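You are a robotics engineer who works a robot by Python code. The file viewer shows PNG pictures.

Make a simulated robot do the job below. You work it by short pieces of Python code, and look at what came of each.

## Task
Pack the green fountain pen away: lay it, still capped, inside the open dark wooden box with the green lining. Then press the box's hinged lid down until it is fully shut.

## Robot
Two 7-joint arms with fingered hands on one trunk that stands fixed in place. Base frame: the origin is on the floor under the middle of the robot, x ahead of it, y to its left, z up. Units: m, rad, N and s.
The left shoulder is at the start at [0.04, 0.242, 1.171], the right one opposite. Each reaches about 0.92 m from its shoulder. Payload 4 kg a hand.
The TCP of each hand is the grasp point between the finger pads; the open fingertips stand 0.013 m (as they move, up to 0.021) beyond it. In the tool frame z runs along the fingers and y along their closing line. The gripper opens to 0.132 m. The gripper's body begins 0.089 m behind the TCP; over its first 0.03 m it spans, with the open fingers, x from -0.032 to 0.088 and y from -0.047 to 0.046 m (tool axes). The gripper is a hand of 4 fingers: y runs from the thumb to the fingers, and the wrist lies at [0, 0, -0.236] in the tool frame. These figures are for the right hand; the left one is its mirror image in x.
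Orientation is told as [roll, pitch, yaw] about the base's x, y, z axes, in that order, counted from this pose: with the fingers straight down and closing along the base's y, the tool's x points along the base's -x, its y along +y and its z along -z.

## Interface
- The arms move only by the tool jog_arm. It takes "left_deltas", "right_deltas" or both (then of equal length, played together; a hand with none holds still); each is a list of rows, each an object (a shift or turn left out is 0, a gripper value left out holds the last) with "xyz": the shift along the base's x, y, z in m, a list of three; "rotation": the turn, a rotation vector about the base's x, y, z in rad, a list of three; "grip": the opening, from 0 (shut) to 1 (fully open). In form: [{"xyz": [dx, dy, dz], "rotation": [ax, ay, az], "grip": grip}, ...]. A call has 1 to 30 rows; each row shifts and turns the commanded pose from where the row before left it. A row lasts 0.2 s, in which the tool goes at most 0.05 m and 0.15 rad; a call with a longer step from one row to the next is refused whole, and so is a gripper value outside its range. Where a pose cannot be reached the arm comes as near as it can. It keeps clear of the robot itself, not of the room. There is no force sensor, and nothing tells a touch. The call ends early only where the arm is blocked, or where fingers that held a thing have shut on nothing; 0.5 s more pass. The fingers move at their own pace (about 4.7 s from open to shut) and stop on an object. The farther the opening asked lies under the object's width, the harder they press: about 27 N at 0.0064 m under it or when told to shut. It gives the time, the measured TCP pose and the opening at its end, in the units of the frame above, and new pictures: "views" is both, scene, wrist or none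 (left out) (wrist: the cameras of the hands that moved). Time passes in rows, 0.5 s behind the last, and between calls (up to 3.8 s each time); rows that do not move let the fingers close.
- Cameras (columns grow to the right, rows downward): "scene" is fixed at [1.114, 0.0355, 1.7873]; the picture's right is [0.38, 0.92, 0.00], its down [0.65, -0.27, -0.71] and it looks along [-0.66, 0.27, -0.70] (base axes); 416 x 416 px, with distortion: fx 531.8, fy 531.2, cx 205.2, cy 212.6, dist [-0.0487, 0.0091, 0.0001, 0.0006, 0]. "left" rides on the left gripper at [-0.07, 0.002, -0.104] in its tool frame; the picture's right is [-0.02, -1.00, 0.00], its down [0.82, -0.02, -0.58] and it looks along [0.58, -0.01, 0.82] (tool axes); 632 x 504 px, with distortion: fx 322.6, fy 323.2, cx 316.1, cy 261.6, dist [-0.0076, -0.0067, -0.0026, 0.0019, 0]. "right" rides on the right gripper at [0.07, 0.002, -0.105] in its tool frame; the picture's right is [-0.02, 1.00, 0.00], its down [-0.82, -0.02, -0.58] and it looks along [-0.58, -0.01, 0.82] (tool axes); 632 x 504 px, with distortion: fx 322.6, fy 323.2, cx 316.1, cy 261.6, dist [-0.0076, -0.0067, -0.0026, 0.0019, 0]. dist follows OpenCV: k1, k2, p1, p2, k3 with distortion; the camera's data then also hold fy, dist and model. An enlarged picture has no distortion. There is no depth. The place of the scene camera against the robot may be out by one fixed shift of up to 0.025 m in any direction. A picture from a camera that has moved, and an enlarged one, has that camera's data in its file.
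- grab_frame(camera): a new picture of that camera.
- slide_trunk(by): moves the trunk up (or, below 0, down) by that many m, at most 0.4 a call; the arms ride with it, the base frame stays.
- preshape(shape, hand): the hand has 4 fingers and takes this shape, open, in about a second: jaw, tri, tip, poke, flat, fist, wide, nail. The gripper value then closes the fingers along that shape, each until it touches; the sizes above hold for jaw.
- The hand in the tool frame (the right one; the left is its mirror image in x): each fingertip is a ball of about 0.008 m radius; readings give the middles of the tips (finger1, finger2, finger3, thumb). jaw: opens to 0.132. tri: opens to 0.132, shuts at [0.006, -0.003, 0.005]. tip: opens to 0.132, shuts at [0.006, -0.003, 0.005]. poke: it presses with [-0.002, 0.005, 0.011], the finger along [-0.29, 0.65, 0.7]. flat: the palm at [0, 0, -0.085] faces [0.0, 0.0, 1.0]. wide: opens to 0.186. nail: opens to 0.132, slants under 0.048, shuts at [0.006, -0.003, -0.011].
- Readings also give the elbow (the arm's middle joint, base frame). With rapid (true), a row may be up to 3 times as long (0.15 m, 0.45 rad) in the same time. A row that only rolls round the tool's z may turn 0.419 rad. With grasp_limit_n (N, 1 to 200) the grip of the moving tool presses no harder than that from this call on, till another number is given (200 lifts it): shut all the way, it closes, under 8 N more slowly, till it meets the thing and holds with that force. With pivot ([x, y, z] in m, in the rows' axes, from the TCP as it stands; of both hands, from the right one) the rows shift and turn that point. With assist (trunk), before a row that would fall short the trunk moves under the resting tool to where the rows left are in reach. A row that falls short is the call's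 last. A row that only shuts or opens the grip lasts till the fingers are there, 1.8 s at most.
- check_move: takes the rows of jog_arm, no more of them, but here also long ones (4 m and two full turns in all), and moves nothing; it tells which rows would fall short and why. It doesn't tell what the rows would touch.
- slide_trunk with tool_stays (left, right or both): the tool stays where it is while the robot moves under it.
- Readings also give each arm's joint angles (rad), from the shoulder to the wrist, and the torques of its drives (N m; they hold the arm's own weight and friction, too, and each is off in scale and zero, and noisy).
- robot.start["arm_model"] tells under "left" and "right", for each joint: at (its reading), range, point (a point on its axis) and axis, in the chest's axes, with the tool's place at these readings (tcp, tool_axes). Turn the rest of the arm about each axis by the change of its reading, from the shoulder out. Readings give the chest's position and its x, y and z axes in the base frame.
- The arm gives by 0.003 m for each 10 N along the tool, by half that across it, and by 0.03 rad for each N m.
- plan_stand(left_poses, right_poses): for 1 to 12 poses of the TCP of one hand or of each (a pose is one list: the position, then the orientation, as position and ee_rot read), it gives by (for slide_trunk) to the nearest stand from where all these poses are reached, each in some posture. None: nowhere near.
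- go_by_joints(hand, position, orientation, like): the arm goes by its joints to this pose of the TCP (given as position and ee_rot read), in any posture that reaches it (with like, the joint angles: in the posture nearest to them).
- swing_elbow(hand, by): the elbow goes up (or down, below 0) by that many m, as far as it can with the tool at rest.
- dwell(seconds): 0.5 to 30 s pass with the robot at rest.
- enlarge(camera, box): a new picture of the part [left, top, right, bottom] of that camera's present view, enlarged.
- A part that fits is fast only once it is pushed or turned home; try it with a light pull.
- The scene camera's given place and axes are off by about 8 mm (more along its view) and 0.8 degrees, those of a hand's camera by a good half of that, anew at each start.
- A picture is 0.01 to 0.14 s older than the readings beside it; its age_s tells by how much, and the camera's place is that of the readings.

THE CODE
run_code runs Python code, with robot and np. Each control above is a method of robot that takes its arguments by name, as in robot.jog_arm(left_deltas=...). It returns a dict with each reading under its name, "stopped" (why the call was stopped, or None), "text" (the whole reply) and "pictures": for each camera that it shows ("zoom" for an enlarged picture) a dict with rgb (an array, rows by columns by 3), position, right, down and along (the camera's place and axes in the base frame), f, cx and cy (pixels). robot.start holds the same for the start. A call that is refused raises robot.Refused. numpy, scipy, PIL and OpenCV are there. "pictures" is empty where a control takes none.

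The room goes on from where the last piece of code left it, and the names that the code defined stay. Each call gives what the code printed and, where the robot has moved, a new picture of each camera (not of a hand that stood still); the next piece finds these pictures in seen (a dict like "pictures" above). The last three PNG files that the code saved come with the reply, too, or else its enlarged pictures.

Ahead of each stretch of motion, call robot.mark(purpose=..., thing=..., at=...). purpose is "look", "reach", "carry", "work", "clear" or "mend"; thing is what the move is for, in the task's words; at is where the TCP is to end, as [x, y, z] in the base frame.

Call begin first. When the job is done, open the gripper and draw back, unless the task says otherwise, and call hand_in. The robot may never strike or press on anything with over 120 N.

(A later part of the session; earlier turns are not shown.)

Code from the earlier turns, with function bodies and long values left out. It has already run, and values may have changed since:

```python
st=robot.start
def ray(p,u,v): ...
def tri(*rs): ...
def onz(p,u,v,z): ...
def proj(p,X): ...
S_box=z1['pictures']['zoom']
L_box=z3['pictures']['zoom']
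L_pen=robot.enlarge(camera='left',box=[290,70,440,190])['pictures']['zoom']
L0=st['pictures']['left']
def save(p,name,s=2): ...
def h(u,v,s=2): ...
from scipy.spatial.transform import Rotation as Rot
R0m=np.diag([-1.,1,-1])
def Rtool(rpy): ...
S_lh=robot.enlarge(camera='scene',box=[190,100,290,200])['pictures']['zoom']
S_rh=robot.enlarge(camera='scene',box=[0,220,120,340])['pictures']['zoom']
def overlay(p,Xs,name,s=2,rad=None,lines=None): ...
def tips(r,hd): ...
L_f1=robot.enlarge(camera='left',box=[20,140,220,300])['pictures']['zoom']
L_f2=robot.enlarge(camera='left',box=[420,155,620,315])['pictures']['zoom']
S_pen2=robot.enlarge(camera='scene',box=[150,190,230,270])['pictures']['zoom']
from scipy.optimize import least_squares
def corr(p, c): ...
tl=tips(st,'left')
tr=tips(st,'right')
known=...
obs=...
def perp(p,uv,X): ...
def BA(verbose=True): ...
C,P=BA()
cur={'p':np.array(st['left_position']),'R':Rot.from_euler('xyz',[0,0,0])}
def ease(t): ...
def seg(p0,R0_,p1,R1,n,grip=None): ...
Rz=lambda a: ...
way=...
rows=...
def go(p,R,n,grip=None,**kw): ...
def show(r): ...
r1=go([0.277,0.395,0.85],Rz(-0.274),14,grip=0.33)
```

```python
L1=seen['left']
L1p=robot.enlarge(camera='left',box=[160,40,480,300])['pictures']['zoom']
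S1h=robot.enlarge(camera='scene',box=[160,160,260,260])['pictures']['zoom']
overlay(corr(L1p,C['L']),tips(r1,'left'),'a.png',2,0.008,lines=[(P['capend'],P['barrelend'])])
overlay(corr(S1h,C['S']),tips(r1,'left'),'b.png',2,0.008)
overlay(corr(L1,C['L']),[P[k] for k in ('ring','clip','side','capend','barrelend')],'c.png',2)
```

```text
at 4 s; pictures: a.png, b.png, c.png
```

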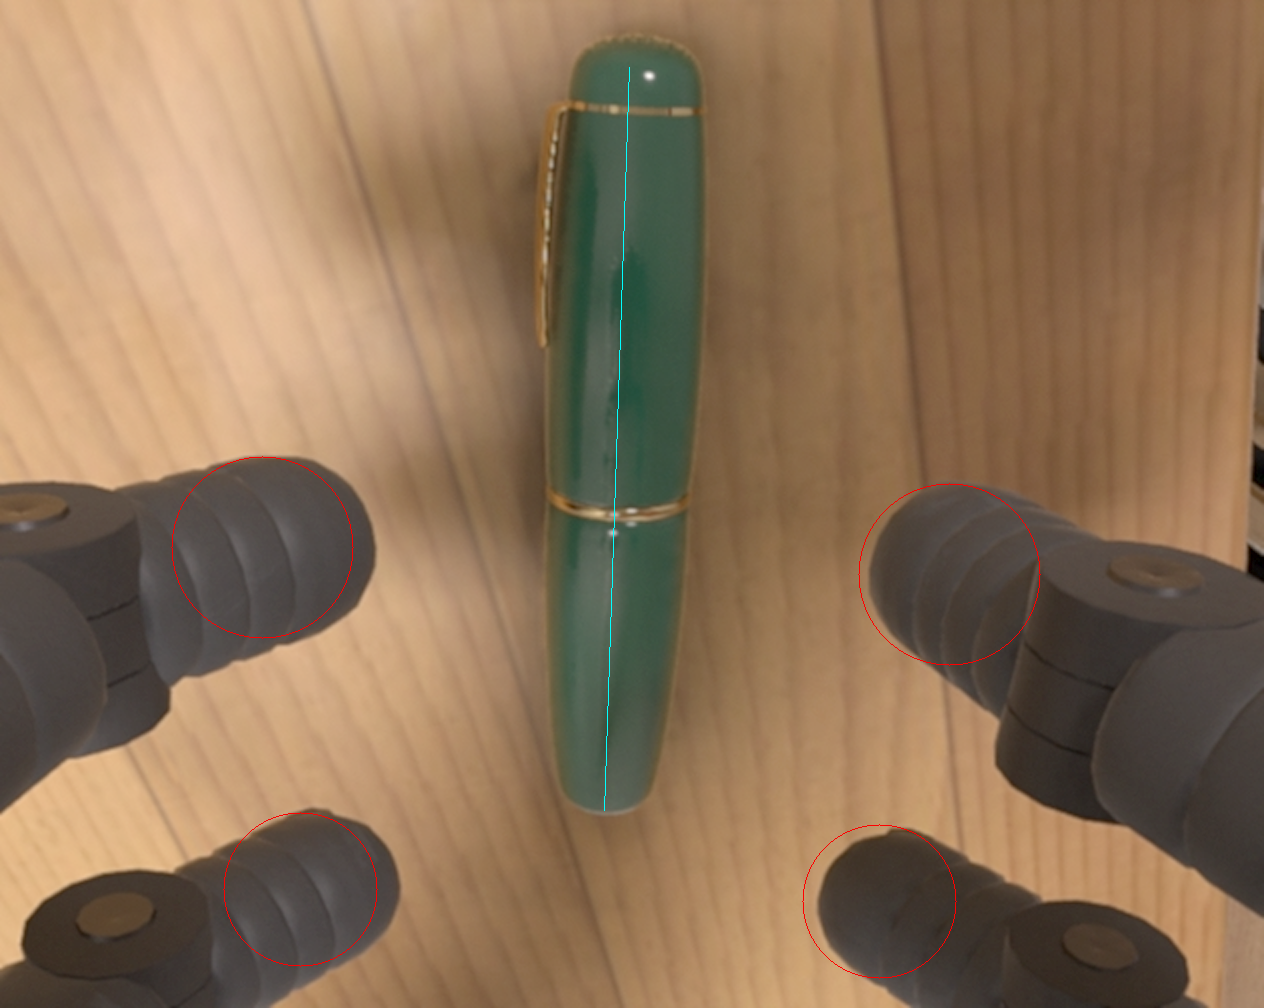

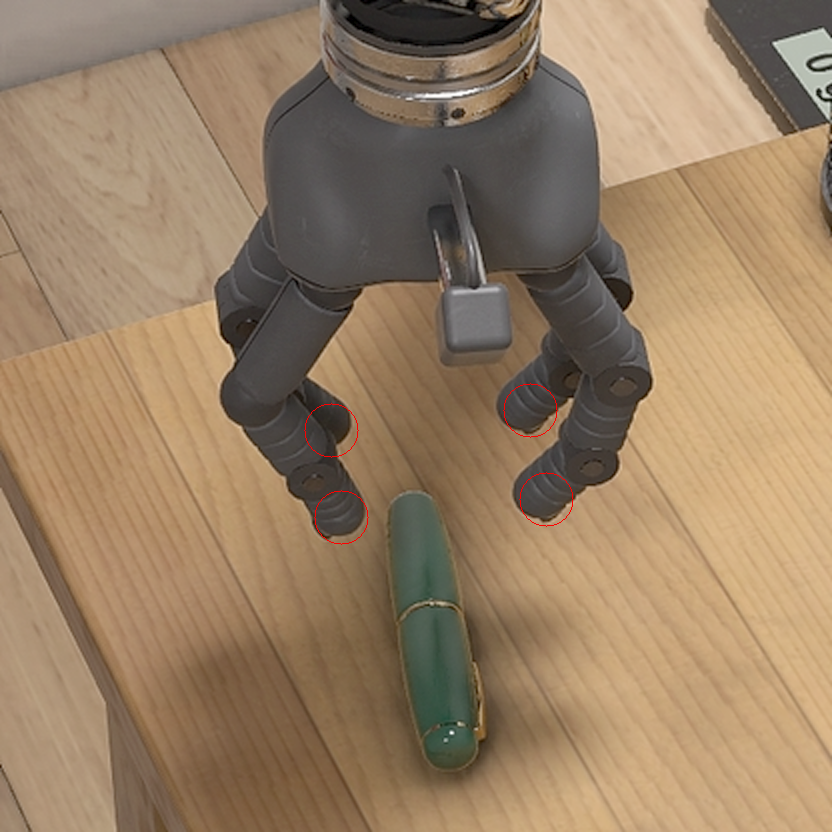

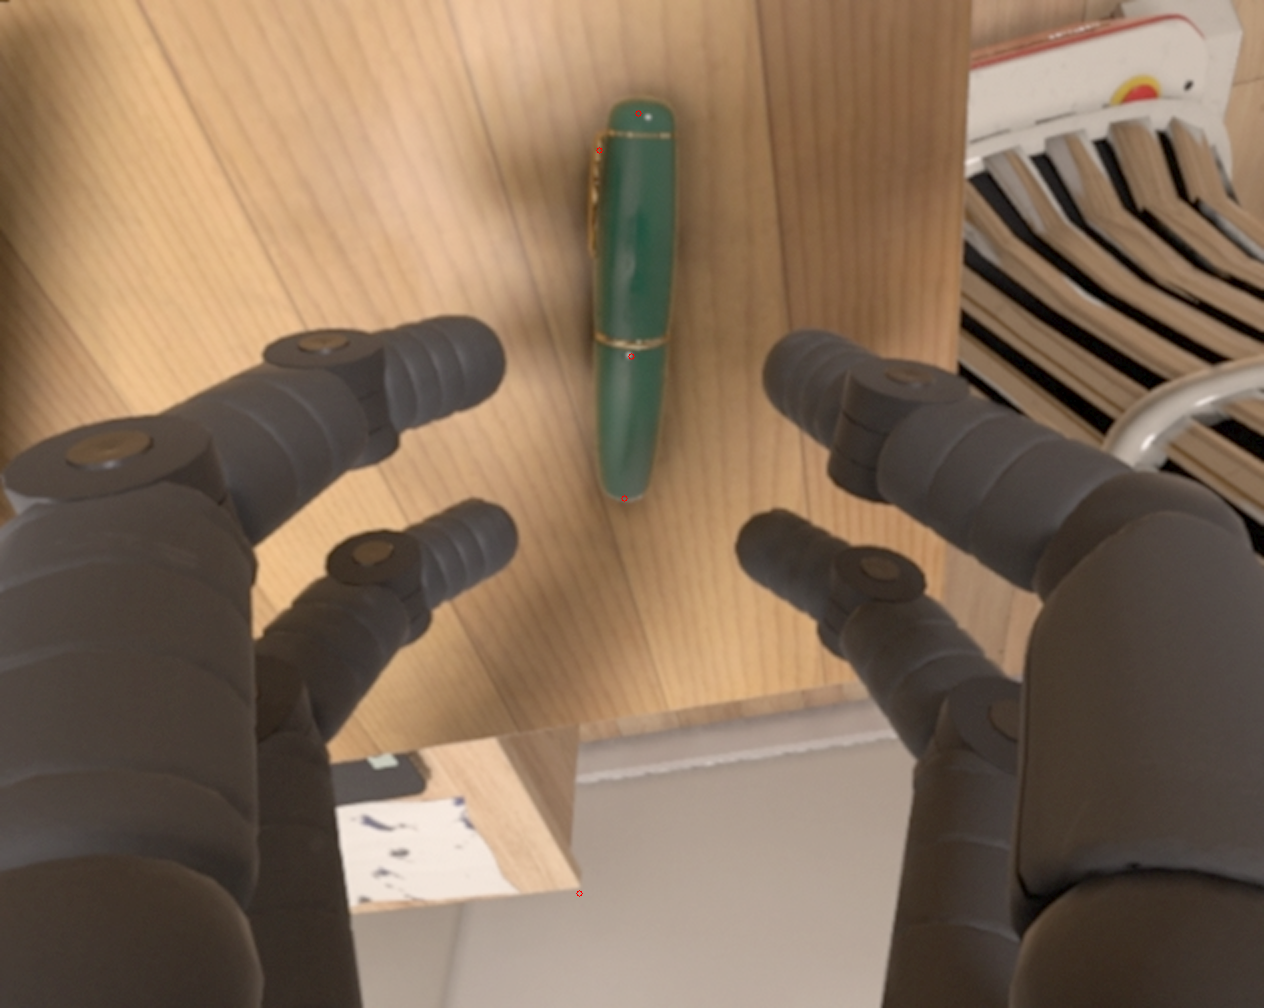

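```python
t1=tips(r1,'left')
known+=[('L',L1p,h(281,547),t1[0],0.001),('L',L1p,h(321,886),t1[1],0.001),('L',L1p,h(897,905),t1[2],0.001),('L',L1p,h(963,575),t1[3],0.001),
('S',S1h,h(540,494),t1[0],0.001),('S',S1h,h(523,405),t1[1],0.001),('S',S1h,h(325,423),t1[2],0.0015),('S',S1h,h(339,511),t1[3],0.001)]
obs['ring'].append(('L',L1p,h(618,515),0.001))
obs['clip'].append(('L',L1p,h(556,106),0.001))
obs['capend'].append(('L',L1p,h(637,38),0.001))
obs['barrelend'].append(('L',L1p,h(606,795),0.001))
obs['side'].append(('L',L1,h(580,887),0.003))
obs['ring2']=[('S',S_pen2,h(662,593),0.001),('L',L_pen,(373,91),0.001),('L',L1p,h(637,110),0.001)]
obs['pip']=[('S',S1h,h(622,384),0.001),('L',L1,h(108,446),0.001)]
obs['dip']=[('S',S1h,h(593,465),0.001),('L',L1,h(323,342),0.001)]
obs['dipT']=[('S',S1h,h(313,483),0.001),('L',L1,h(906,378),0.001)]
obs['pip3']=[('S',S1h,h(246,328),0.001),('L',L1,h(1018,720),0.002)]
obs.pop('box_hr')
C,P=BA()
Rt=Rtool(r1['left_ee_rot'])
for k in ('pip','dip','dipT','pip3','ring','capend','barrelend'): print(k,Rt.T@(P[k]-r1['left_position']))
q=corr(L1p,C['L'])
print('dia ring',np.linalg.norm(onz(q,*h(546,490),0.774)-onz(q,*h(693,495),0.774)),'cap',np.linalg.norm(onz(q,*h(548,350),0.774)-onz(q,*h(704,355),0.774)),'barrel',np.linalg.norm(onz(q,*h(547,650),0.774)-onz(q,*h(679,655),0.774)), onz(q,*h(612,652),0.774), onz(q,*h(543,347),0.774))
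```

```text
cost 17.22775329079022 S [-0.0108 -0.0079  0.0032  0.0057  0.0092 -0.0004] L [ 0.0132  0.0073 -0.01   -0.0005  0.0077  0.0092]
[array([-1.1, -0.1]), array([-1.1,  0.1]), array([-0.8,  0.6]), array([-0.2, -0.1]), array([0.5, 0.2]), array([-0.1,  0.2]), array([-0.3,  0.7]), array([0.5, 0.5]), array([-0.6, -0.5]), array([ 0.6, -0.4]), array([0.6, 0.1]), array([ 1.2, -0.3]), array([1. , 0.5]), array([0.4, 0.3]), array([-0.6,  0.3]), array([-1.1,  0.5]), array([-0.8,  0.2]), array([0.3, 0.3])]
capend [0.3301 0.3805 0.7707] [0.0009 0.0008 0.0031] [0.5, 0.5, 0.6]
barrelend [0.228  0.4093 0.7719] [0.002  0.0009 0.0035] [0.2, 0.1, 0.2]
ring [0.2771 0.3954 0.7807] [0.0013 0.0007 0.0024] [0.2, 0.2, 0.3]
clip [0.3256 0.3915 0.7739] [0.0009 0.0007 0.002 ] [0.1, 0.6, 0.6]
box_fl [0.3336 0.7176 0.7948] [0.0017 0.0023 0.0029] [0.6, 0.6]
box_hl [0.2655 0.6502 0.7958] [0.0023 0.0023 0.0035] [0.3, 0.3]
box_hr_in [0.3806 0.5384 0.7955] [0.0012 0.0012 0.0024] [0.7, 0.7]
floor_fl [0.3339 0.7069 0.7703] [0.0018 0.004  0.0056] [1.0, 0.1]
lid_top_r [0.3632 0.5142 0.8946] [0.0012 0.0011 0.0022] [0.0, 0.0]
latch_a [0.3149 0.5605 0.9082] [0.0016 0.0016 0.0027] [1.0, 1.0]
latch_b [0.2934 0.5824 0.9059] [0.0019 0.0019 0.003 ] [0.3, 0.3]
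desk [0.1055 0.302  0.7606] [0.0037 0.0015 0.0041] [0.7, 1.3]
cupbase [0.1621 0.6319 0.7759] [0.0104 0.0077 0.0138] [0.0, 0.0]
cuptop [0.1593 0.6338 0.8592] [0.015  0.0112 0.017 ] [0.2, 0.2]
side [-0.4324  0.6325  0.5596] [0.016  0.006  0.0111] [1.3, 1.2, 0.8]
knob [-0.2176  0.617   0.4502] [0.0284 0.0108 0.0309] [0.8, 0.8]
ring2 [0.3231 0.3822 0.7788] [0.0009 0.0007 0.002 ] [0.6, 0.9, 0.7]
pip [0.3184 0.4372 0.8966] [0.0014 0.0015 0.002 ] [0.4, 0.4]
dip [0.3157 0.4302 0.8638] [0.0015 0.0014 0.0025] [0.4, 0.4]
dipT [0.292  0.3525 0.8653] [0.0015 0.0008 0.0021] [0.1, 0.1]
pip3 [0.2529 0.3478 0.8945] [0.0029 0.0011 0.0028] [0.0, 0.1]
pip [-0.0278  0.0507 -0.046 ]
dip [-0.0271  0.0433 -0.0133]
dipT [-0.0255 -0.0379 -0.0145]
pip3 [ 0.0109 -0.0532 -0.0436]
ring [ 0.0005 -0.0004  0.07  ]
capend [-0.0546 -0.0004  0.0799]
barrelend [ 0.0515 -0.0004  0.0789]
dia ring 0.021042341188700124 cap 0.020984005408781304 barrel 0.02039279417773224 [0.2543 0.4018 0.774 ] [0.2997 0.4002 0.774 ]
at 4 s; pictures: none, as the robot has not moved
```

```python
Sb1=robot.enlarge(camera='scene',box=[266,192,338,264])['pictures']['zoom']
Sb2=robot.enlarge(camera='scene',box=[255,162,335,242])['pictures']['zoom']
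overlay(Sb1,[],'a.png',3);overlay(Sb2,[],'b.png',3);overlay(L_box,[],'c.png',2)
```

```text
at 4 s; pictures: a.png, b.png, c.png
```

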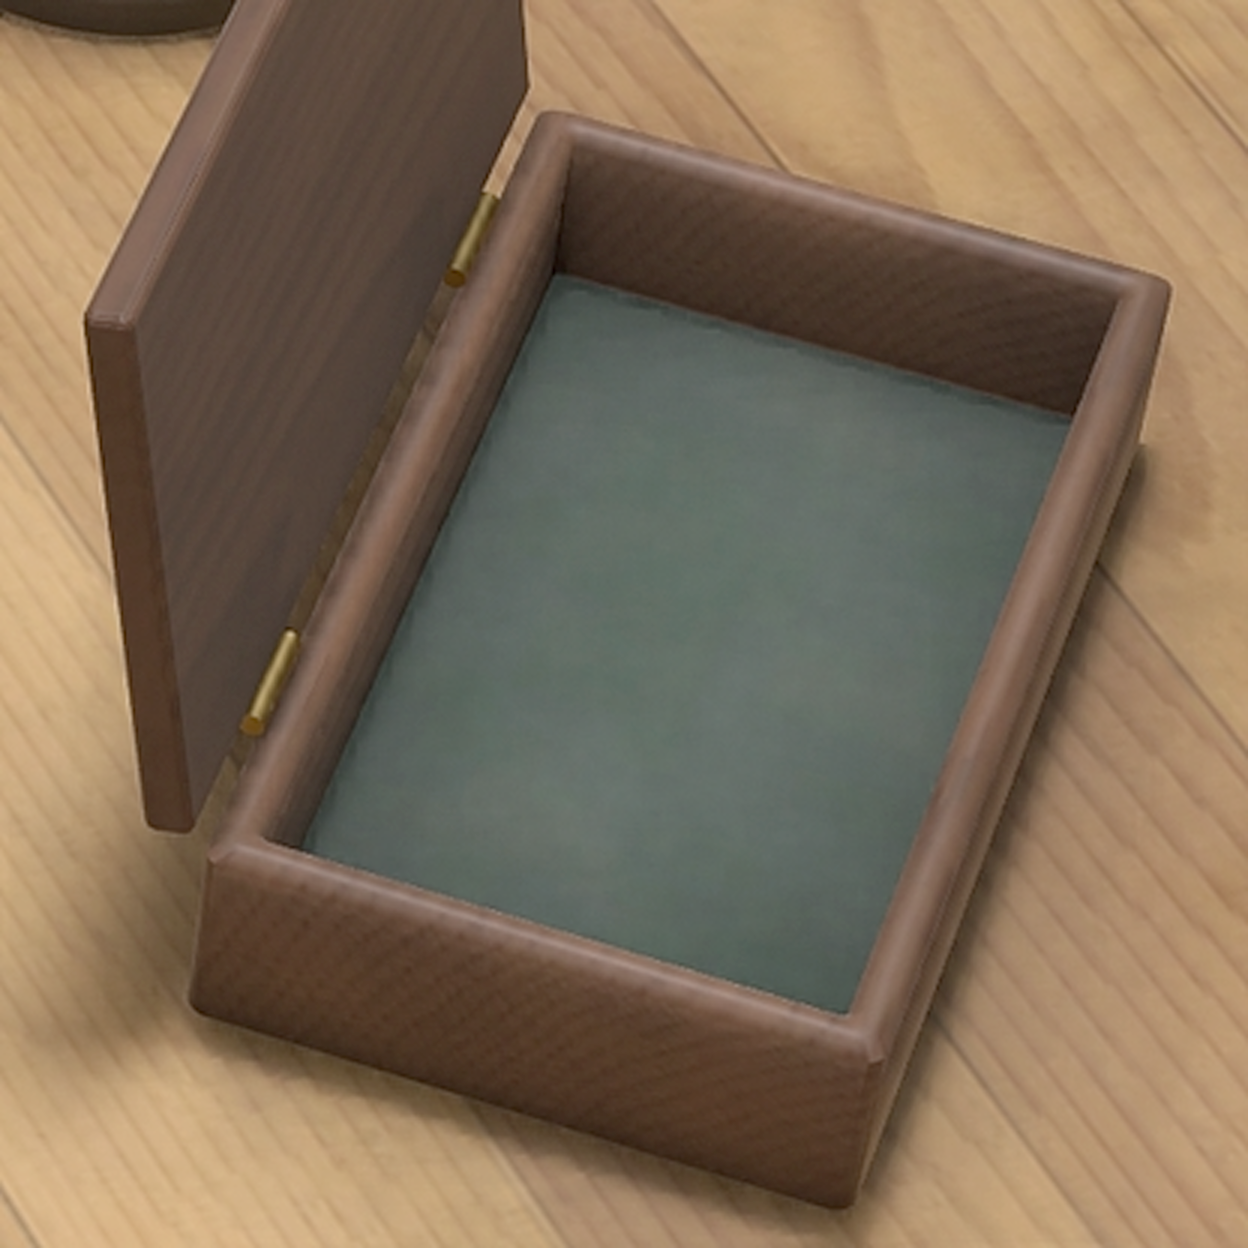

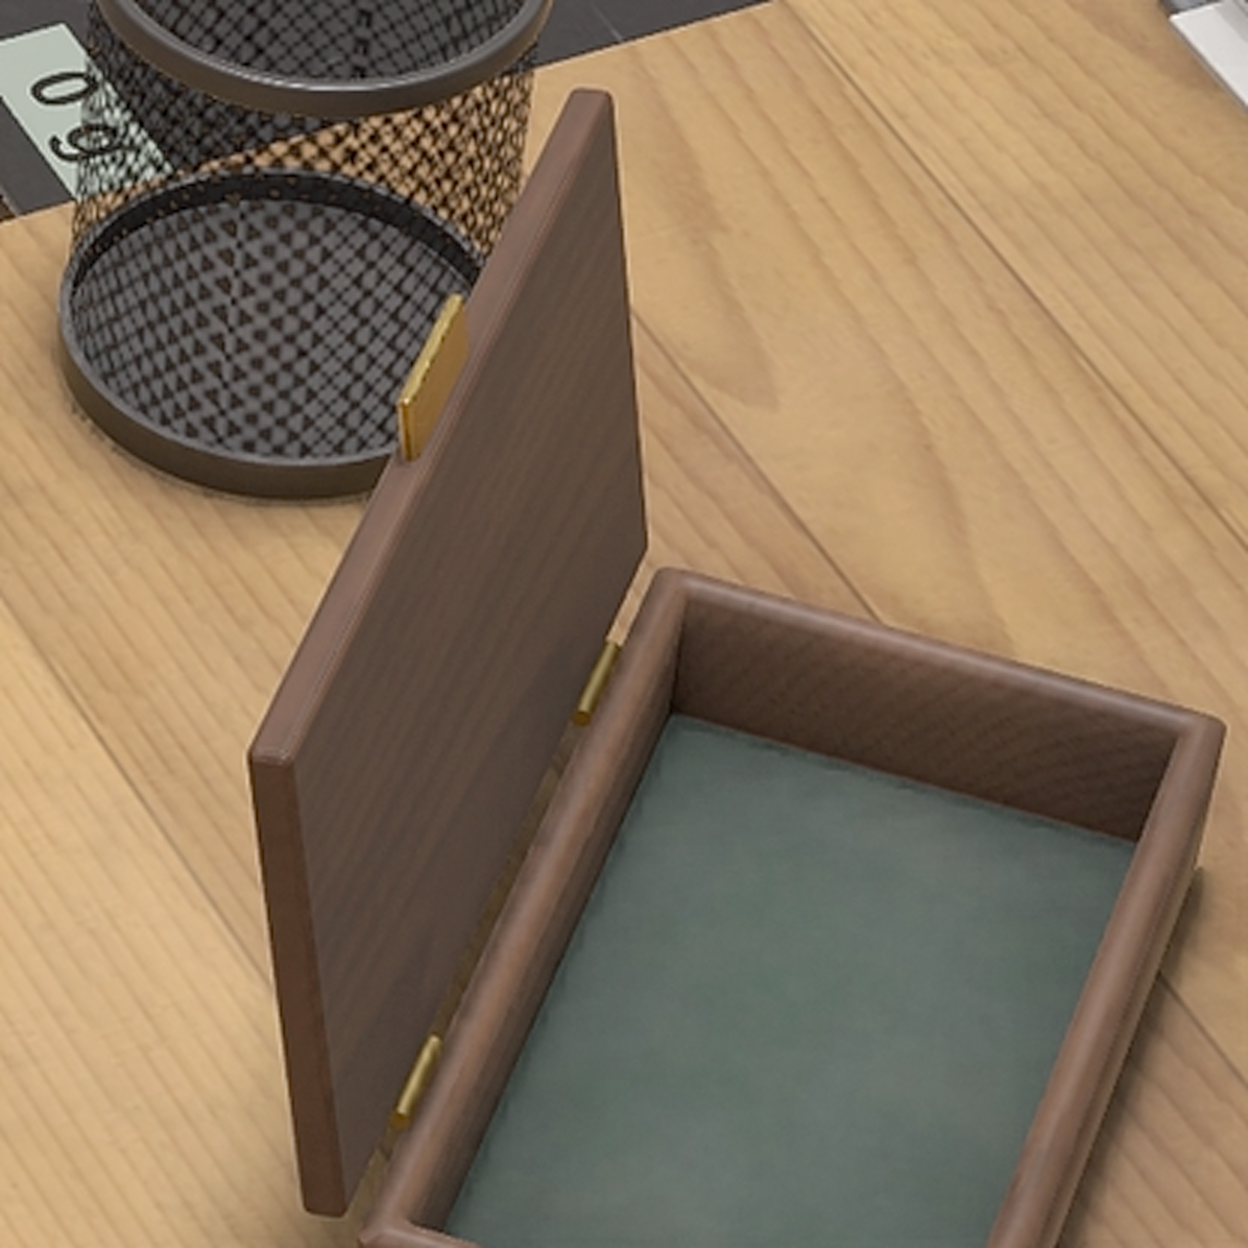

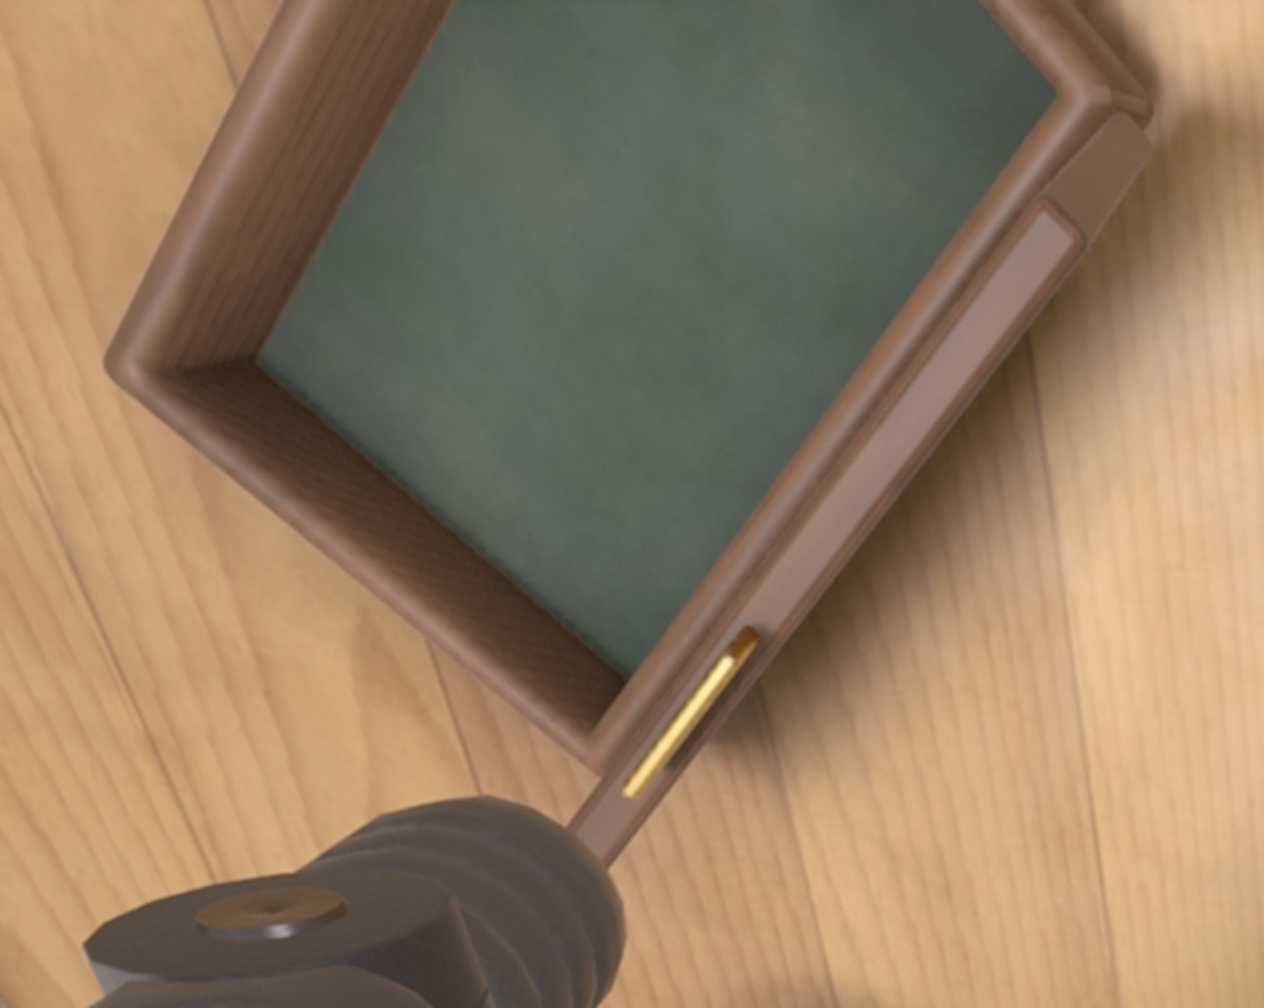

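```python
def model(x):
    ox,oy,yaw,Lh,W,w,zr,zf,zt,nh,zh,ang,th,gap=x
    u=np.array([np.cos(yaw),np.sin(yaw),0]);n=np.array([-np.sin(yaw),np.cos(yaw),0])
    B=lambda a,b,z:np.array([ox,oy,0])+a*u+b*n+np.array([0,0,z])
    Ld=lambda a,r,t:B(a,nh+r*np.cos(ang)-t*np.sin(ang),zh+r*np.sin(ang)+t*np.cos(ang))
    e=0.001
    M={'o_hl':B(-Lh+e,e,zr-e),'o_fl':B(-Lh+e,W-e,zr-e),'o_hr':B(Lh-e,e,zr-e),'o_fr':B(Lh-e,W-e,zr-e),
    'i_hl':B(-Lh+w-e,w-e,zr-e),'i_fl':B(-Lh+w-e,W-w+e,zr-e),'i_hr':B(Lh-w+e,w-e,zr-e),'i_fr':B(Lh-w+e,W-w+e/2,zr-e),
    'f_hl':B(-Lh+w,w,zf),'f_fl':B(-Lh+w,W-w,zf),'b_hr':B(Lh-e,e,zt+e),'b_fr':B(Lh-e,W-e,zt+e),
    'l_tr_i':Ld(Lh,W-nh,gap),'l_tr_o':Ld(Lh,W-nh,gap+th),'l_tl_i':Ld(-Lh,W-nh,gap),'l_tl_o':Ld(-Lh,W-nh,gap+th),
    'l_br_i':Ld(Lh,-nh,gap),'l_br_o':Ld(Lh,-nh,gap+th),'l_bl_i':Ld(-Lh,-nh,gap)}
    return M,B,Ld,u,n
bo=[('S',Sb1,h(*uv,3),k) for k,uv in {'o_hl':(541,114),'o_fl':(1167,283),'o_hr':(213,857),'o_fr':(878,1059),'i_hl':(571,143),'i_fl':(1121,295),'i_hr':(263,840),'i_fr':(851,1016),'f_hl':(554,272),'b_hr':(194,1008),'b_fr':(849,1205),'l_tr_i':(136,326),'l_tr_o':(85,318),'l_br_i':(192,831),'l_br_o':(146,827),'l_bl_i':(528,92)}.items()]
bo+=[('S',Sb2,h(*uv,3),k) for k,uv in {'l_tl_i':(611,92),'l_tl_o':(573,88)}.items()]
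bo+=[('L',L_box,h(*uv),k) for k,uv in {'o_fl':(107,368),'i_fl':(155,370),'f_fl':(259,360),'i_hr':(1060,94),'o_hl':(594,768),'l_tr_i':(1045,196),'l_tr_o':(1088,240),'l_br_o':(1156,146),'l_br_i':(1122,110)}.items()]
def fitbox():
    def res(x):
        M,B,Ld,u,n=model(x[:14])
        r=[perp(corr(p,C[c]),uv,M[k])/0.001 for c,p,uv,k in bo]
        r.append(perp(corr(Sb1,C['S']),h(253,725,3),B(x[14],x[9],x[10]))/0.001)
        r.append(perp(corr(Sb1,C['S']),h(492,199,3),B(-x[14],x[9],x[10]))/0.001)
        r.append([(x[10]+x[13]-x[6])/0.0005])
        return np.concatenate(r)
    s=least_squares(res,[0.32,0.59,-0.82,0.085,0.097,0.008,0.796,0.768,0.76,-0.002,0.796,1.7,0.008,0.0,0.05])
    print(s.cost,dict(zip('ox oy yaw Lh W w zr zf zt nh zh ang th gap hp'.split(),np.round(s.x,4).tolist())),np.degrees(s.x[11]))
    print(np.round(s.fun,1))
    return s.x[:14]
bx=fitbox()
```

```text
5.528064059371284 {'ox': 0.3214, 'oy': 0.5904, 'yaw': -0.7988, 'Lh': 0.0841, 'W': 0.0989, 'w': 0.0073, 'zr': 0.796, 'zf': 0.7679, 'zt': 0.7605, 'nh': -0.0019, 'zh': 0.7958, 'ang': 1.7475, 'th': 0.0069, 'gap': 0.0004, 'hp': 0.0593} 100.12649633999645
[-0.9  0.2  0.4 -0.2 -0.5  0.6  0.1  0.6  0.1 -0.1 -0.  -0.4 -0.   0.3
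  0.5 -0.  -0.1 -0.3 -0.2  0.4  0.6 -0.3  0.4  0.2  0.1  0.2  0.  -1.
  0.  -0.4 -0.1  0.3 -0.3  0.   0.1  0.2  0.1  0.1  0.9 -0.3  0.4 -0.1
  0.4  0.3 -1.1 -0.5  0.4  0.3 -0.1 -0.2  0.5 -0.1  0.4  0.2  0.6 -0.7
  1.  -0.6  0.5]
at 4 s; pictures: none, as the robot has not moved
```

```python
robot.mark(purpose='reach',thing='green fountain pen',at=[0.274,0.396,0.7775])
rows=seg(cur['p'],cur['R'],np.array([0.274,0.396,0.7775]),cur['R'],6,0.27)
rows+=[{'grip':0.0},{'grip':0.0}]
r2=robot.jog_arm(left_deltas=rows,grasp_limit_n=8)
cur['p']=np.array([0.274,0.396,0.7775]);show(r2)
S2h=robot.enlarge(camera='scene',box=[170,185,250,265])['pictures']['zoom']
overlay(corr(S2h,C['S']),tips(r2,'left'),'b.png',2,0.008)
L2=robot.grab_frame(camera='left')['pictures']['left']
overlay(corr(L2,C['L']),[P[k] for k in ('ring','clip','capend','barrelend')],'c.png',2)
```

```text
stopped None
time 7.0
left_position [0.2722, 0.3962, 0.7771]
left_ee_rot [-0.003, 0.001, -0.276]
left_gripper_width 0.0183
left_fingertips [[-0.0181, 0.0171, 0.005], [0.0177, 0.0162, 0.005], [0.0169, -0.0159, 0.0047], [-0.0178, -0.0161, 0.0056]]
left_joint angles [-0.536, 1.258, 0.192, 2.351, 1.08, -1.45, 1.981]
left_joint torques [6.09, 14.52, 8.01, 3.98, 0.01, -0.02, 0.02]
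left_elbow [0.0049, 0.5819, 1.0691]
chest position [0.0207, -0.0002, 1.1706]
at 7 s; pictures: scene, left, b.png, c.png
```

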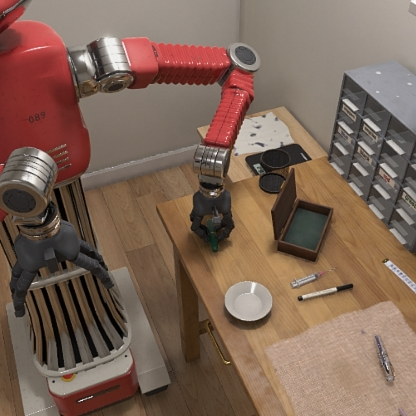

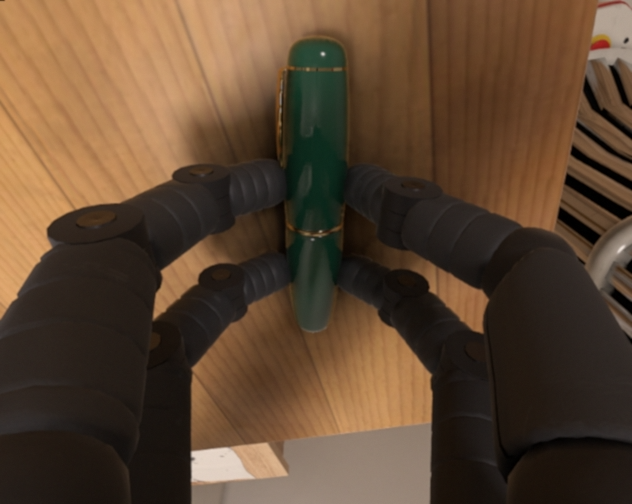

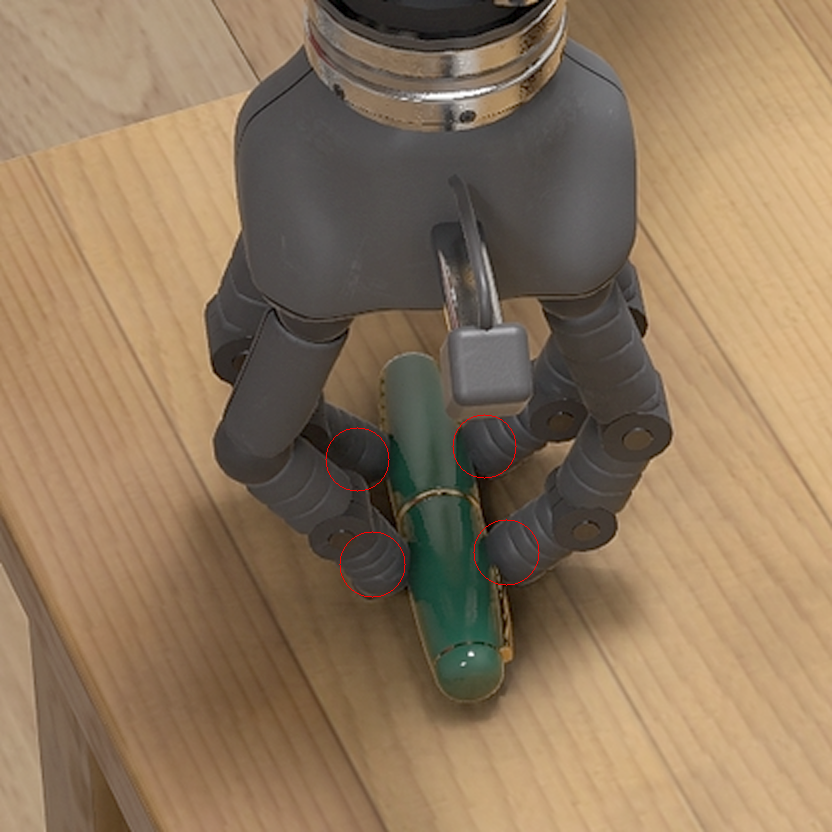

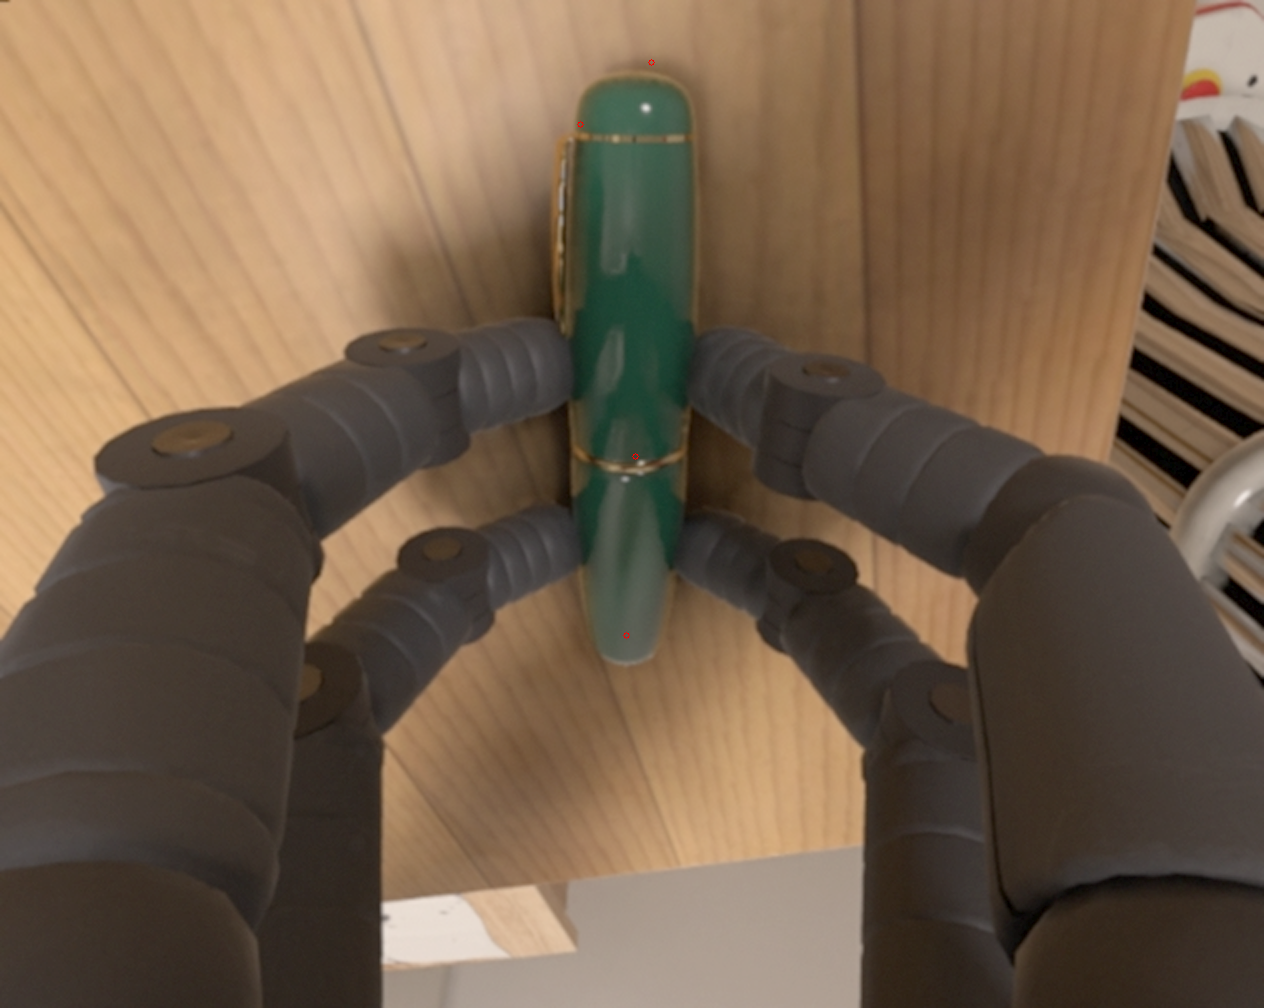

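```python
Rt=Rtool(r2['left_ee_rot']);qs=corr(S2h,C['S']);ql=corr(L2,C['L'])
for k,(a,b) in {'ring':((438,492),(632,470)),'ring2':((464,644),(636,139)),'clip':((507,655),(564,139)),'pip':((637,438),(192,435)),'dip':((585,532),(403,342)),'dipT':((340,538),(827,369)),'dip1':((562,421),(442,547))}.items():
    X,e=tri(ray(qs,*h(*a)),ray(ql,*h(*b)));print(k,X,Rt.T@(X-r2['left_position']),np.round(e,4))
print(proj(qs,P['ring'])*2,proj(qs,P['ring2'])*2)
for z in (0.771,0.773,0.775): print(z,np.linalg.norm(onz(ql,*h(571,450),z)-onz(ql,*h(689,450),z)))
print('scene dia',np.linalg.norm(onz(qs,*h(396,517),0.772)-onz(qs,*h(481,501),0.772)))
```

```text
ring [0.2731 0.3976 0.7772] [-0.0005  0.0016 -0.0001] [0.0008 0.0008]
ring2 [0.3223 0.3844 0.7777] [-0.0514  0.0023 -0.0006] [0. 0.]
clip [0.3243 0.3947 0.7712] [-0.0506  0.0128  0.0058] [0.0002 0.0002]
pip [0.3107 0.4342 0.8187] [-0.0267  0.047  -0.0418] [0.0004 0.0004]
dip [0.3058 0.4237 0.7844] [-0.0248  0.0356 -0.0075] [0.0002 0.0002]
dipT [0.2904 0.365  0.7919] [-0.026  -0.0251 -0.0148] [0.0005 0.0005]
dip1 [0.2684 0.434  0.783 ] [ 0.014   0.0353 -0.006 ] [0.0002 0.0002]
[432.6014 493.9013] [456.3149 645.4419]
0.771 0.022122593401276668
0.773 0.02171076156512477
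0.775 0.021298929728972883
scene dia 0.021710956041619982
at 7 s; pictures: none, as the robot has not moved
```

```python
from scipy.interpolate import CubicSpline, PchipInterpolator
M,B,Ld,U,N=model(bx)
yawb=bx[2]
def hand_spheres(op=0.018,pen=True):
    k=(op-0.018)/2
    ch=[(0.017+k,0.005,0.008),(0.030+0.8*k,-0.0115-0.2*k,0.0085),(0.044+0.55*k,-0.042-0.2*k,0.0095),(0.03,-0.09,0.0105)]
    S=[]
    for sx in (-0.018,0.018):
        for sy in (-1,1):
            for a,b in zip(ch,ch[1:]):
                for t in np.linspace(0,1,7):
                    y,z,r=np.array(a)*(1-t)+np.array(b)*t;S.append([sx,sy*y,z,r])
    for x in (-0.022,0,0.022):
        for y in (-0.037,-0.018,0,0.018,0.037):
            for z in (-0.097,-0.11,-0.128):S.append([x,y,z,0.011])
    S.append([-0.074,0,-0.108,0.018])
    if pen:
        for x in np.linspace(-0.05,0.037,10):S.append([x,0,0.0063,0.0103])
    return np.array(S)
def sdbox(q,lo,hi):
    c=(np.array(lo)+hi)/2;e=(np.array(hi)-lo)/2;d=np.abs(q-c)-e
    return np.linalg.norm(np.maximum(d,0),axis=1)+np.minimum(d.max(1),0)
def clear(p,R,op=0.018,pen=True,ang=None):
    ox,oy,yaw,Lh,W,w,zr,zf,zt,nh,zh,a0,th,gap=bx
    _,_,_,U,N=model(bx)
    ang=a0 if ang is None else ang
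    S=hand_spheres(op,pen);X=np.array(p)+(R.as_matrix()@R0m@S[:,:3].T).T-np.array([ox,oy,0])
    q=np.c_[X@U,X@N,X[:,2]];r=S[:,3]
    dn=q[:,1]-nh;dz=q[:,2]-zh
    ql=np.c_[q[:,0],dn*np.cos(ang)+dz*np.sin(ang),-dn*np.sin(ang)+dz*np.cos(ang)]
    o={'lid':np.minimum(sdbox(ql,[-Lh,-nh,gap],[Lh,W-nh,gap+th]),sdbox(ql,[-0.016,W-nh,0.0025],[0.016,W-nh+0.013,0.0055])),
       'front':sdbox(q,[-Lh,W-w,zt],[Lh,W,zr]),'back':sdbox(q,[-Lh,0,zt],[Lh,w,zr]),'floor':sdbox(q,[-Lh,0,zt],[Lh,W,zf])}
    return {k:round(float((v-r).min())*1000,1) for k,v in o.items()}
def Rbox(tilt): return Rot.from_rotvec(-U*tilt)*Rz(yawb)   # tilt>0: wrist leans to the box's front
for tilt in (0,0.06,0.1,0.14):
    for n in (0.042,0.044,0.046,0.048):
        p=B(-0.005,n,0.785);print(tilt,n,clear(p,Rbox(tilt)),clear(p,Rbox(tilt),0.025,False))
def spline(ps,Rs,n):
    ps=np.array(ps,float);s=np.r_[0,np.cumsum(np.linalg.norm(np.diff(ps,axis=0),axis=1))];s/=s[-1]
    f=PchipInterpolator(s,ps);g=PchipInterpolator(s,np.array([(R*Rs[0].inv()).as_rotvec() for R in Rs]))
    tt=np.linspace(0,1,n+1);ts=0.7*ease(tt)+0.3*tt
    return [(f(t),Rot.from_rotvec(g(t))*Rs[0]) for t in ts]
def torows(path,grip=None):
    rows=[]
    for a,b in zip(path,path[1:]):
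        r={'xyz':(b[0]-a[0]).tolist(),'rotation':(b[1]*a[1].inv()).as_rotvec().tolist()}
        if grip is not None:r['grip']=grip
        rows.append(r)
    return rows
Rp=Rbox(0.1)
mix=lambda A,Bq,t:Rot.from_rotvec((Bq*A.inv()).as_rotvec()*t)*A
path=spline([cur['p'],cur['p']+[0.001,0.002,0.04],[0.287,0.435,0.905],[0.31,0.52,0.953],[0.338,0.595,0.953],B(-0.005,0.052,0.91),B(-0.005,0.047,0.83)],[mix(cur['R'],Rp,t) for t in (0,0.02,0.35,0.7,0.95,1,1)],22)
for p,R in path:print(p,clear(p,R))
print(robot.check_move(left_deltas=torows(path))['text'])
```

```text
0 0.042 {'lid': -3.8, 'front': 9.5, 'back': -3.8, 'floor': 0.5} {'lid': -5.5, 'front': 7.2, 'back': -6.2, 'floor': 4.1}
0 0.044 {'lid': -1.8, 'front': 7.6, 'back': -1.8, 'floor': 0.5} {'lid': -3.6, 'front': 5.4, 'back': -4.4, 'floor': 4.1}
0 0.046 {'lid': 0.2, 'front': 5.7, 'back': -0.2, 'floor': 0.5} {'lid': -1.6, 'front': 3.6, 'back': -2.5, 'floor': 4.1}
0 0.048 {'lid': 2.1, 'front': 3.9, 'back': 1.4, 'floor': 0.5} {'lid': 0.4, 'front': 2.0, 'back': -0.5, 'floor': 4.1}
0.06 0.042 {'lid': -0.7, 'front': 7.3, 'back': -2.6, 'floor': 0.5} {'lid': -2.5, 'front': 5.5, 'back': -4.3, 'floor': 2.9}
0.06 0.044 {'lid': 1.2, 'front': 5.6, 'back': -0.7, 'floor': 0.5} {'lid': -0.5, 'front': 3.7, 'back': -2.8, 'floor': 2.9}
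0.06 0.046 {'lid': 3.2, 'front': 4.1, 'back': 1.2, 'floor': 0.5} {'lid': 1.5, 'front': 1.8, 'back': -1.1, 'floor': 2.9}
0.06 0.048 {'lid': 5.2, 'front': 2.3, 'back': 3.2, 'floor': 0.5} {'lid': 3.4, 'front': 0.0, 'back': 0.7, 'floor': 2.9}
0.1 0.042 {'lid': 1.3, 'front': 5.9, 'back': -1.6, 'floor': 0.5} {'lid': -0.3, 'front': 4.0, 'back': -3.2, 'floor': 2.1}
0.1 0.044 {'lid': 3.3, 'front': 4.2, 'back': 0.2, 'floor': 0.5} {'lid': 1.6, 'front': 2.4, 'back': -1.6, 'floor': 2.1}
0.1 0.046 {'lid': 5.3, 'front': 2.6, 'back': 2.1, 'floor': 0.5} {'lid': 3.6, 'front': 0.8, 'back': 0.0, 'floor': 2.1}
0.1 0.048 {'lid': 7.2, 'front': 1.1, 'back': 4.0, 'floor': 0.5} {'lid': 5.6, 'front': -1.1, 'back': 1.8, 'floor': 2.1}
0.14 0.042 {'lid': 3.4, 'front': 4.6, 'back': -0.5, 'floor': 0.5} {'lid': 1.8, 'front': 2.5, 'back': -2.3, 'floor': 1.3}
0.14 0.044 {'lid': 5.4, 'front': 2.8, 'back': 1.2, 'floor': 0.5} {'lid': 3.8, 'front': 0.9, 'back': -0.4, 'floor': 1.3}
0.14 0.046 {'lid': 7.4, 'front': 1.1, 'back': 3.1, 'floor': 0.5} {'lid': 5.8, 'front': -0.6, 'back': 1.2, 'floor': 1.3}
0.14 0.048 {'lid': 9.3, 'front': -0.4, 'back': 4.9, 'floor': 0.5} {'lid': 7.7, 'front': -2.0, 'back': 2.9, 'floor': 1.3}
[0.274  0.396  0.7775] {'lid': 91.5, 'front': 206.4, 'back': 116.2, 'floor': 124.3}
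[0.2741 0.3961 0.7858] {'lid': 91.2, 'front': 207.4, 'back': 117.9, 'floor': 127.6}
[0.2743 0.3966 0.7976] {'lid': 90.6, 'front': 208.9, 'back': 120.8, 'floor': 132.1}
[0.2748 0.3976 0.8123] {'lid': 90.7, 'front': 211.2, 'back': 125.4, 'floor': 137.3}
[0.2757 0.3997 0.8297] {'lid': 85.8, 'front': 214.2, 'back': 130.7, 'floor': 142.9}
[0.2776 0.4053 0.8502] {'lid': 77.6, 'front': 216.6, 'back': 134.5, 'floor': 149.3}
[0.2806 0.4144 0.8722] {'lid': 70.8, 'front': 217.9, 'back': 138.5, 'floor': 156.2}
[0.2843 0.4264 0.8934] {'lid': 67.6, 'front': 217.2, 'back': 143.0, 'floor': 161.7}
[0.2886 0.4405 0.911 ] {'lid': 63.8, 'front': 215.2, 'back': 145.1, 'floor': 166.2}
[0.2939 0.4606 0.9285] {'lid': 58.1, 'front': 211.5, 'back': 147.0, 'floor': 170.6}
[0.3003 0.4856 0.9438] {'lid': 52.3, 'front': 205.5, 'back': 149.2, 'floor': 174.9}
[0.3076 0.512  0.9524] {'lid': 39.4, 'front': 195.1, 'back': 148.8, 'floor': 175.9}
[0.316 0.538 0.953] {'lid': 31.5, 'front': 180.6, 'back': 144.2, 'floor': 171.6}
[0.326  0.5655 0.953 ] {'lid': 29.8, 'front': 166.3, 'back': 140.7, 'floor': 168.7}
[0.3357 0.5898 0.953 ] {'lid': 37.3, 'front': 155.8, 'back': 140.4, 'floor': 168.4}
[0.345  0.61   0.9459] {'lid': 43.2, 'front': 142.0, 'back': 135.0, 'floor': 161.3}
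[0.3533 0.6265 0.9242] {'lid': 45.2, 'front': 116.5, 'back': 118.0, 'floor': 139.7}
[0.3552 0.6303 0.9037] {'lid': 39.9, 'front': 95.7, 'back': 100.0, 'floor': 119.2}
[0.3551 0.6301 0.8852] {'lid': 33.2, 'front': 77.8, 'back': 82.1, 'floor': 100.7}
[0.3546 0.6296 0.8677] {'lid': 26.6, 'front': 61.3, 'back': 65.3, 'floor': 83.2}
[0.3537 0.6288 0.852 ] {'lid': 20.9, 'front': 47.5, 'back': 50.5, 'floor': 67.5}
[0.3526 0.6277 0.8392] {'lid': 17.1, 'front': 37.3, 'back': 38.4, 'floor': 54.7}
[0.3516 0.6268 0.83  ] {'lid': 14.2, 'front': 31.2, 'back': 30.0, 'floor': 45.5}
every row is in reach
left fingertips at the last pose, as now bent (base frame): [[0.375, 0.626, 0.824], [0.35, 0.652, 0.824], [0.327, 0.629, 0.828], [0.352, 0.604, 0.828]]
at 7 s; pictures: scene
```

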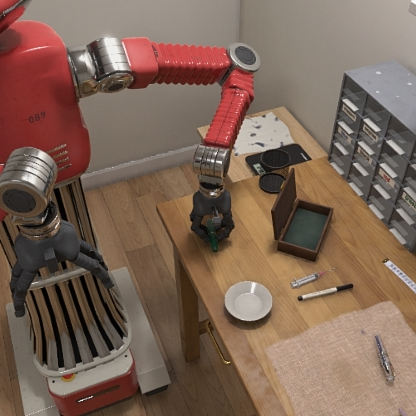

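```python
robot.mark(purpose='carry',thing='green fountain pen',at=B(-0.005,0.0455,0.785).tolist())
r3=robot.jog_arm(left_deltas=torows(path))
cur['p'],cur['R']=path[-1];show(r3);print(cur['p'])
def boxlines(ang=None):
    x=bx.copy()
    if ang is not None:x[11]=ang
    M=model(x)[0]
    L=[('o_hl','o_fl'),('o_fl','o_fr'),('o_fr','o_hr'),('o_hr','o_hl'),('i_hl','i_fl'),('i_fl','i_fr'),('i_fr','i_hr'),('i_hr','i_hl'),('f_hl','f_fl'),('l_tr_i','l_tl_i'),('l_tl_i','l_bl_i'),('l_bl_i','l_br_i'),('l_br_i','l_tr_i')]
    return [(M[a],M[b]) for a,b in L]
S3=robot.enlarge(camera='scene',box=[255,165,350,260])['pictures']['zoom']
overlay(corr(S3,C['S']),tips(r3,'left'),'b.png',3,0.008,boxlines())
L3=robot.grab_frame(camera='left')['pictures']['left']
overlay(corr(L3,C['L']),tips(r3,'left'),'c.png',2,0.008,boxlines()[:9])
```

```text
stopped None
time 11.7
left_position [0.3501, 0.6271, 0.8316]
left_ee_rot [-0.096, 0.004, -0.798]
left_gripper_width 0.0183
left_fingertips [[-0.0181, 0.0171, 0.005], [0.0177, 0.0162, 0.005], [0.0169, -0.0159, 0.0047], [-0.0178, -0.0161, 0.0056]]
left_joint angles [-0.648, 1.492, 0.501, 1.559, 1.576, -1.421, 0.707]
left_joint torques [10.49, 18.32, 11.17, 0.29, 0.08, -0.11, -0.02]
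left_elbow [0.0524, 0.5962, 1.146]
chest position [0.0209, -0.0002, 1.1704]
[0.3516 0.6268 0.83  ]
at 12 s; pictures: scene, left, b.png, c.png
```

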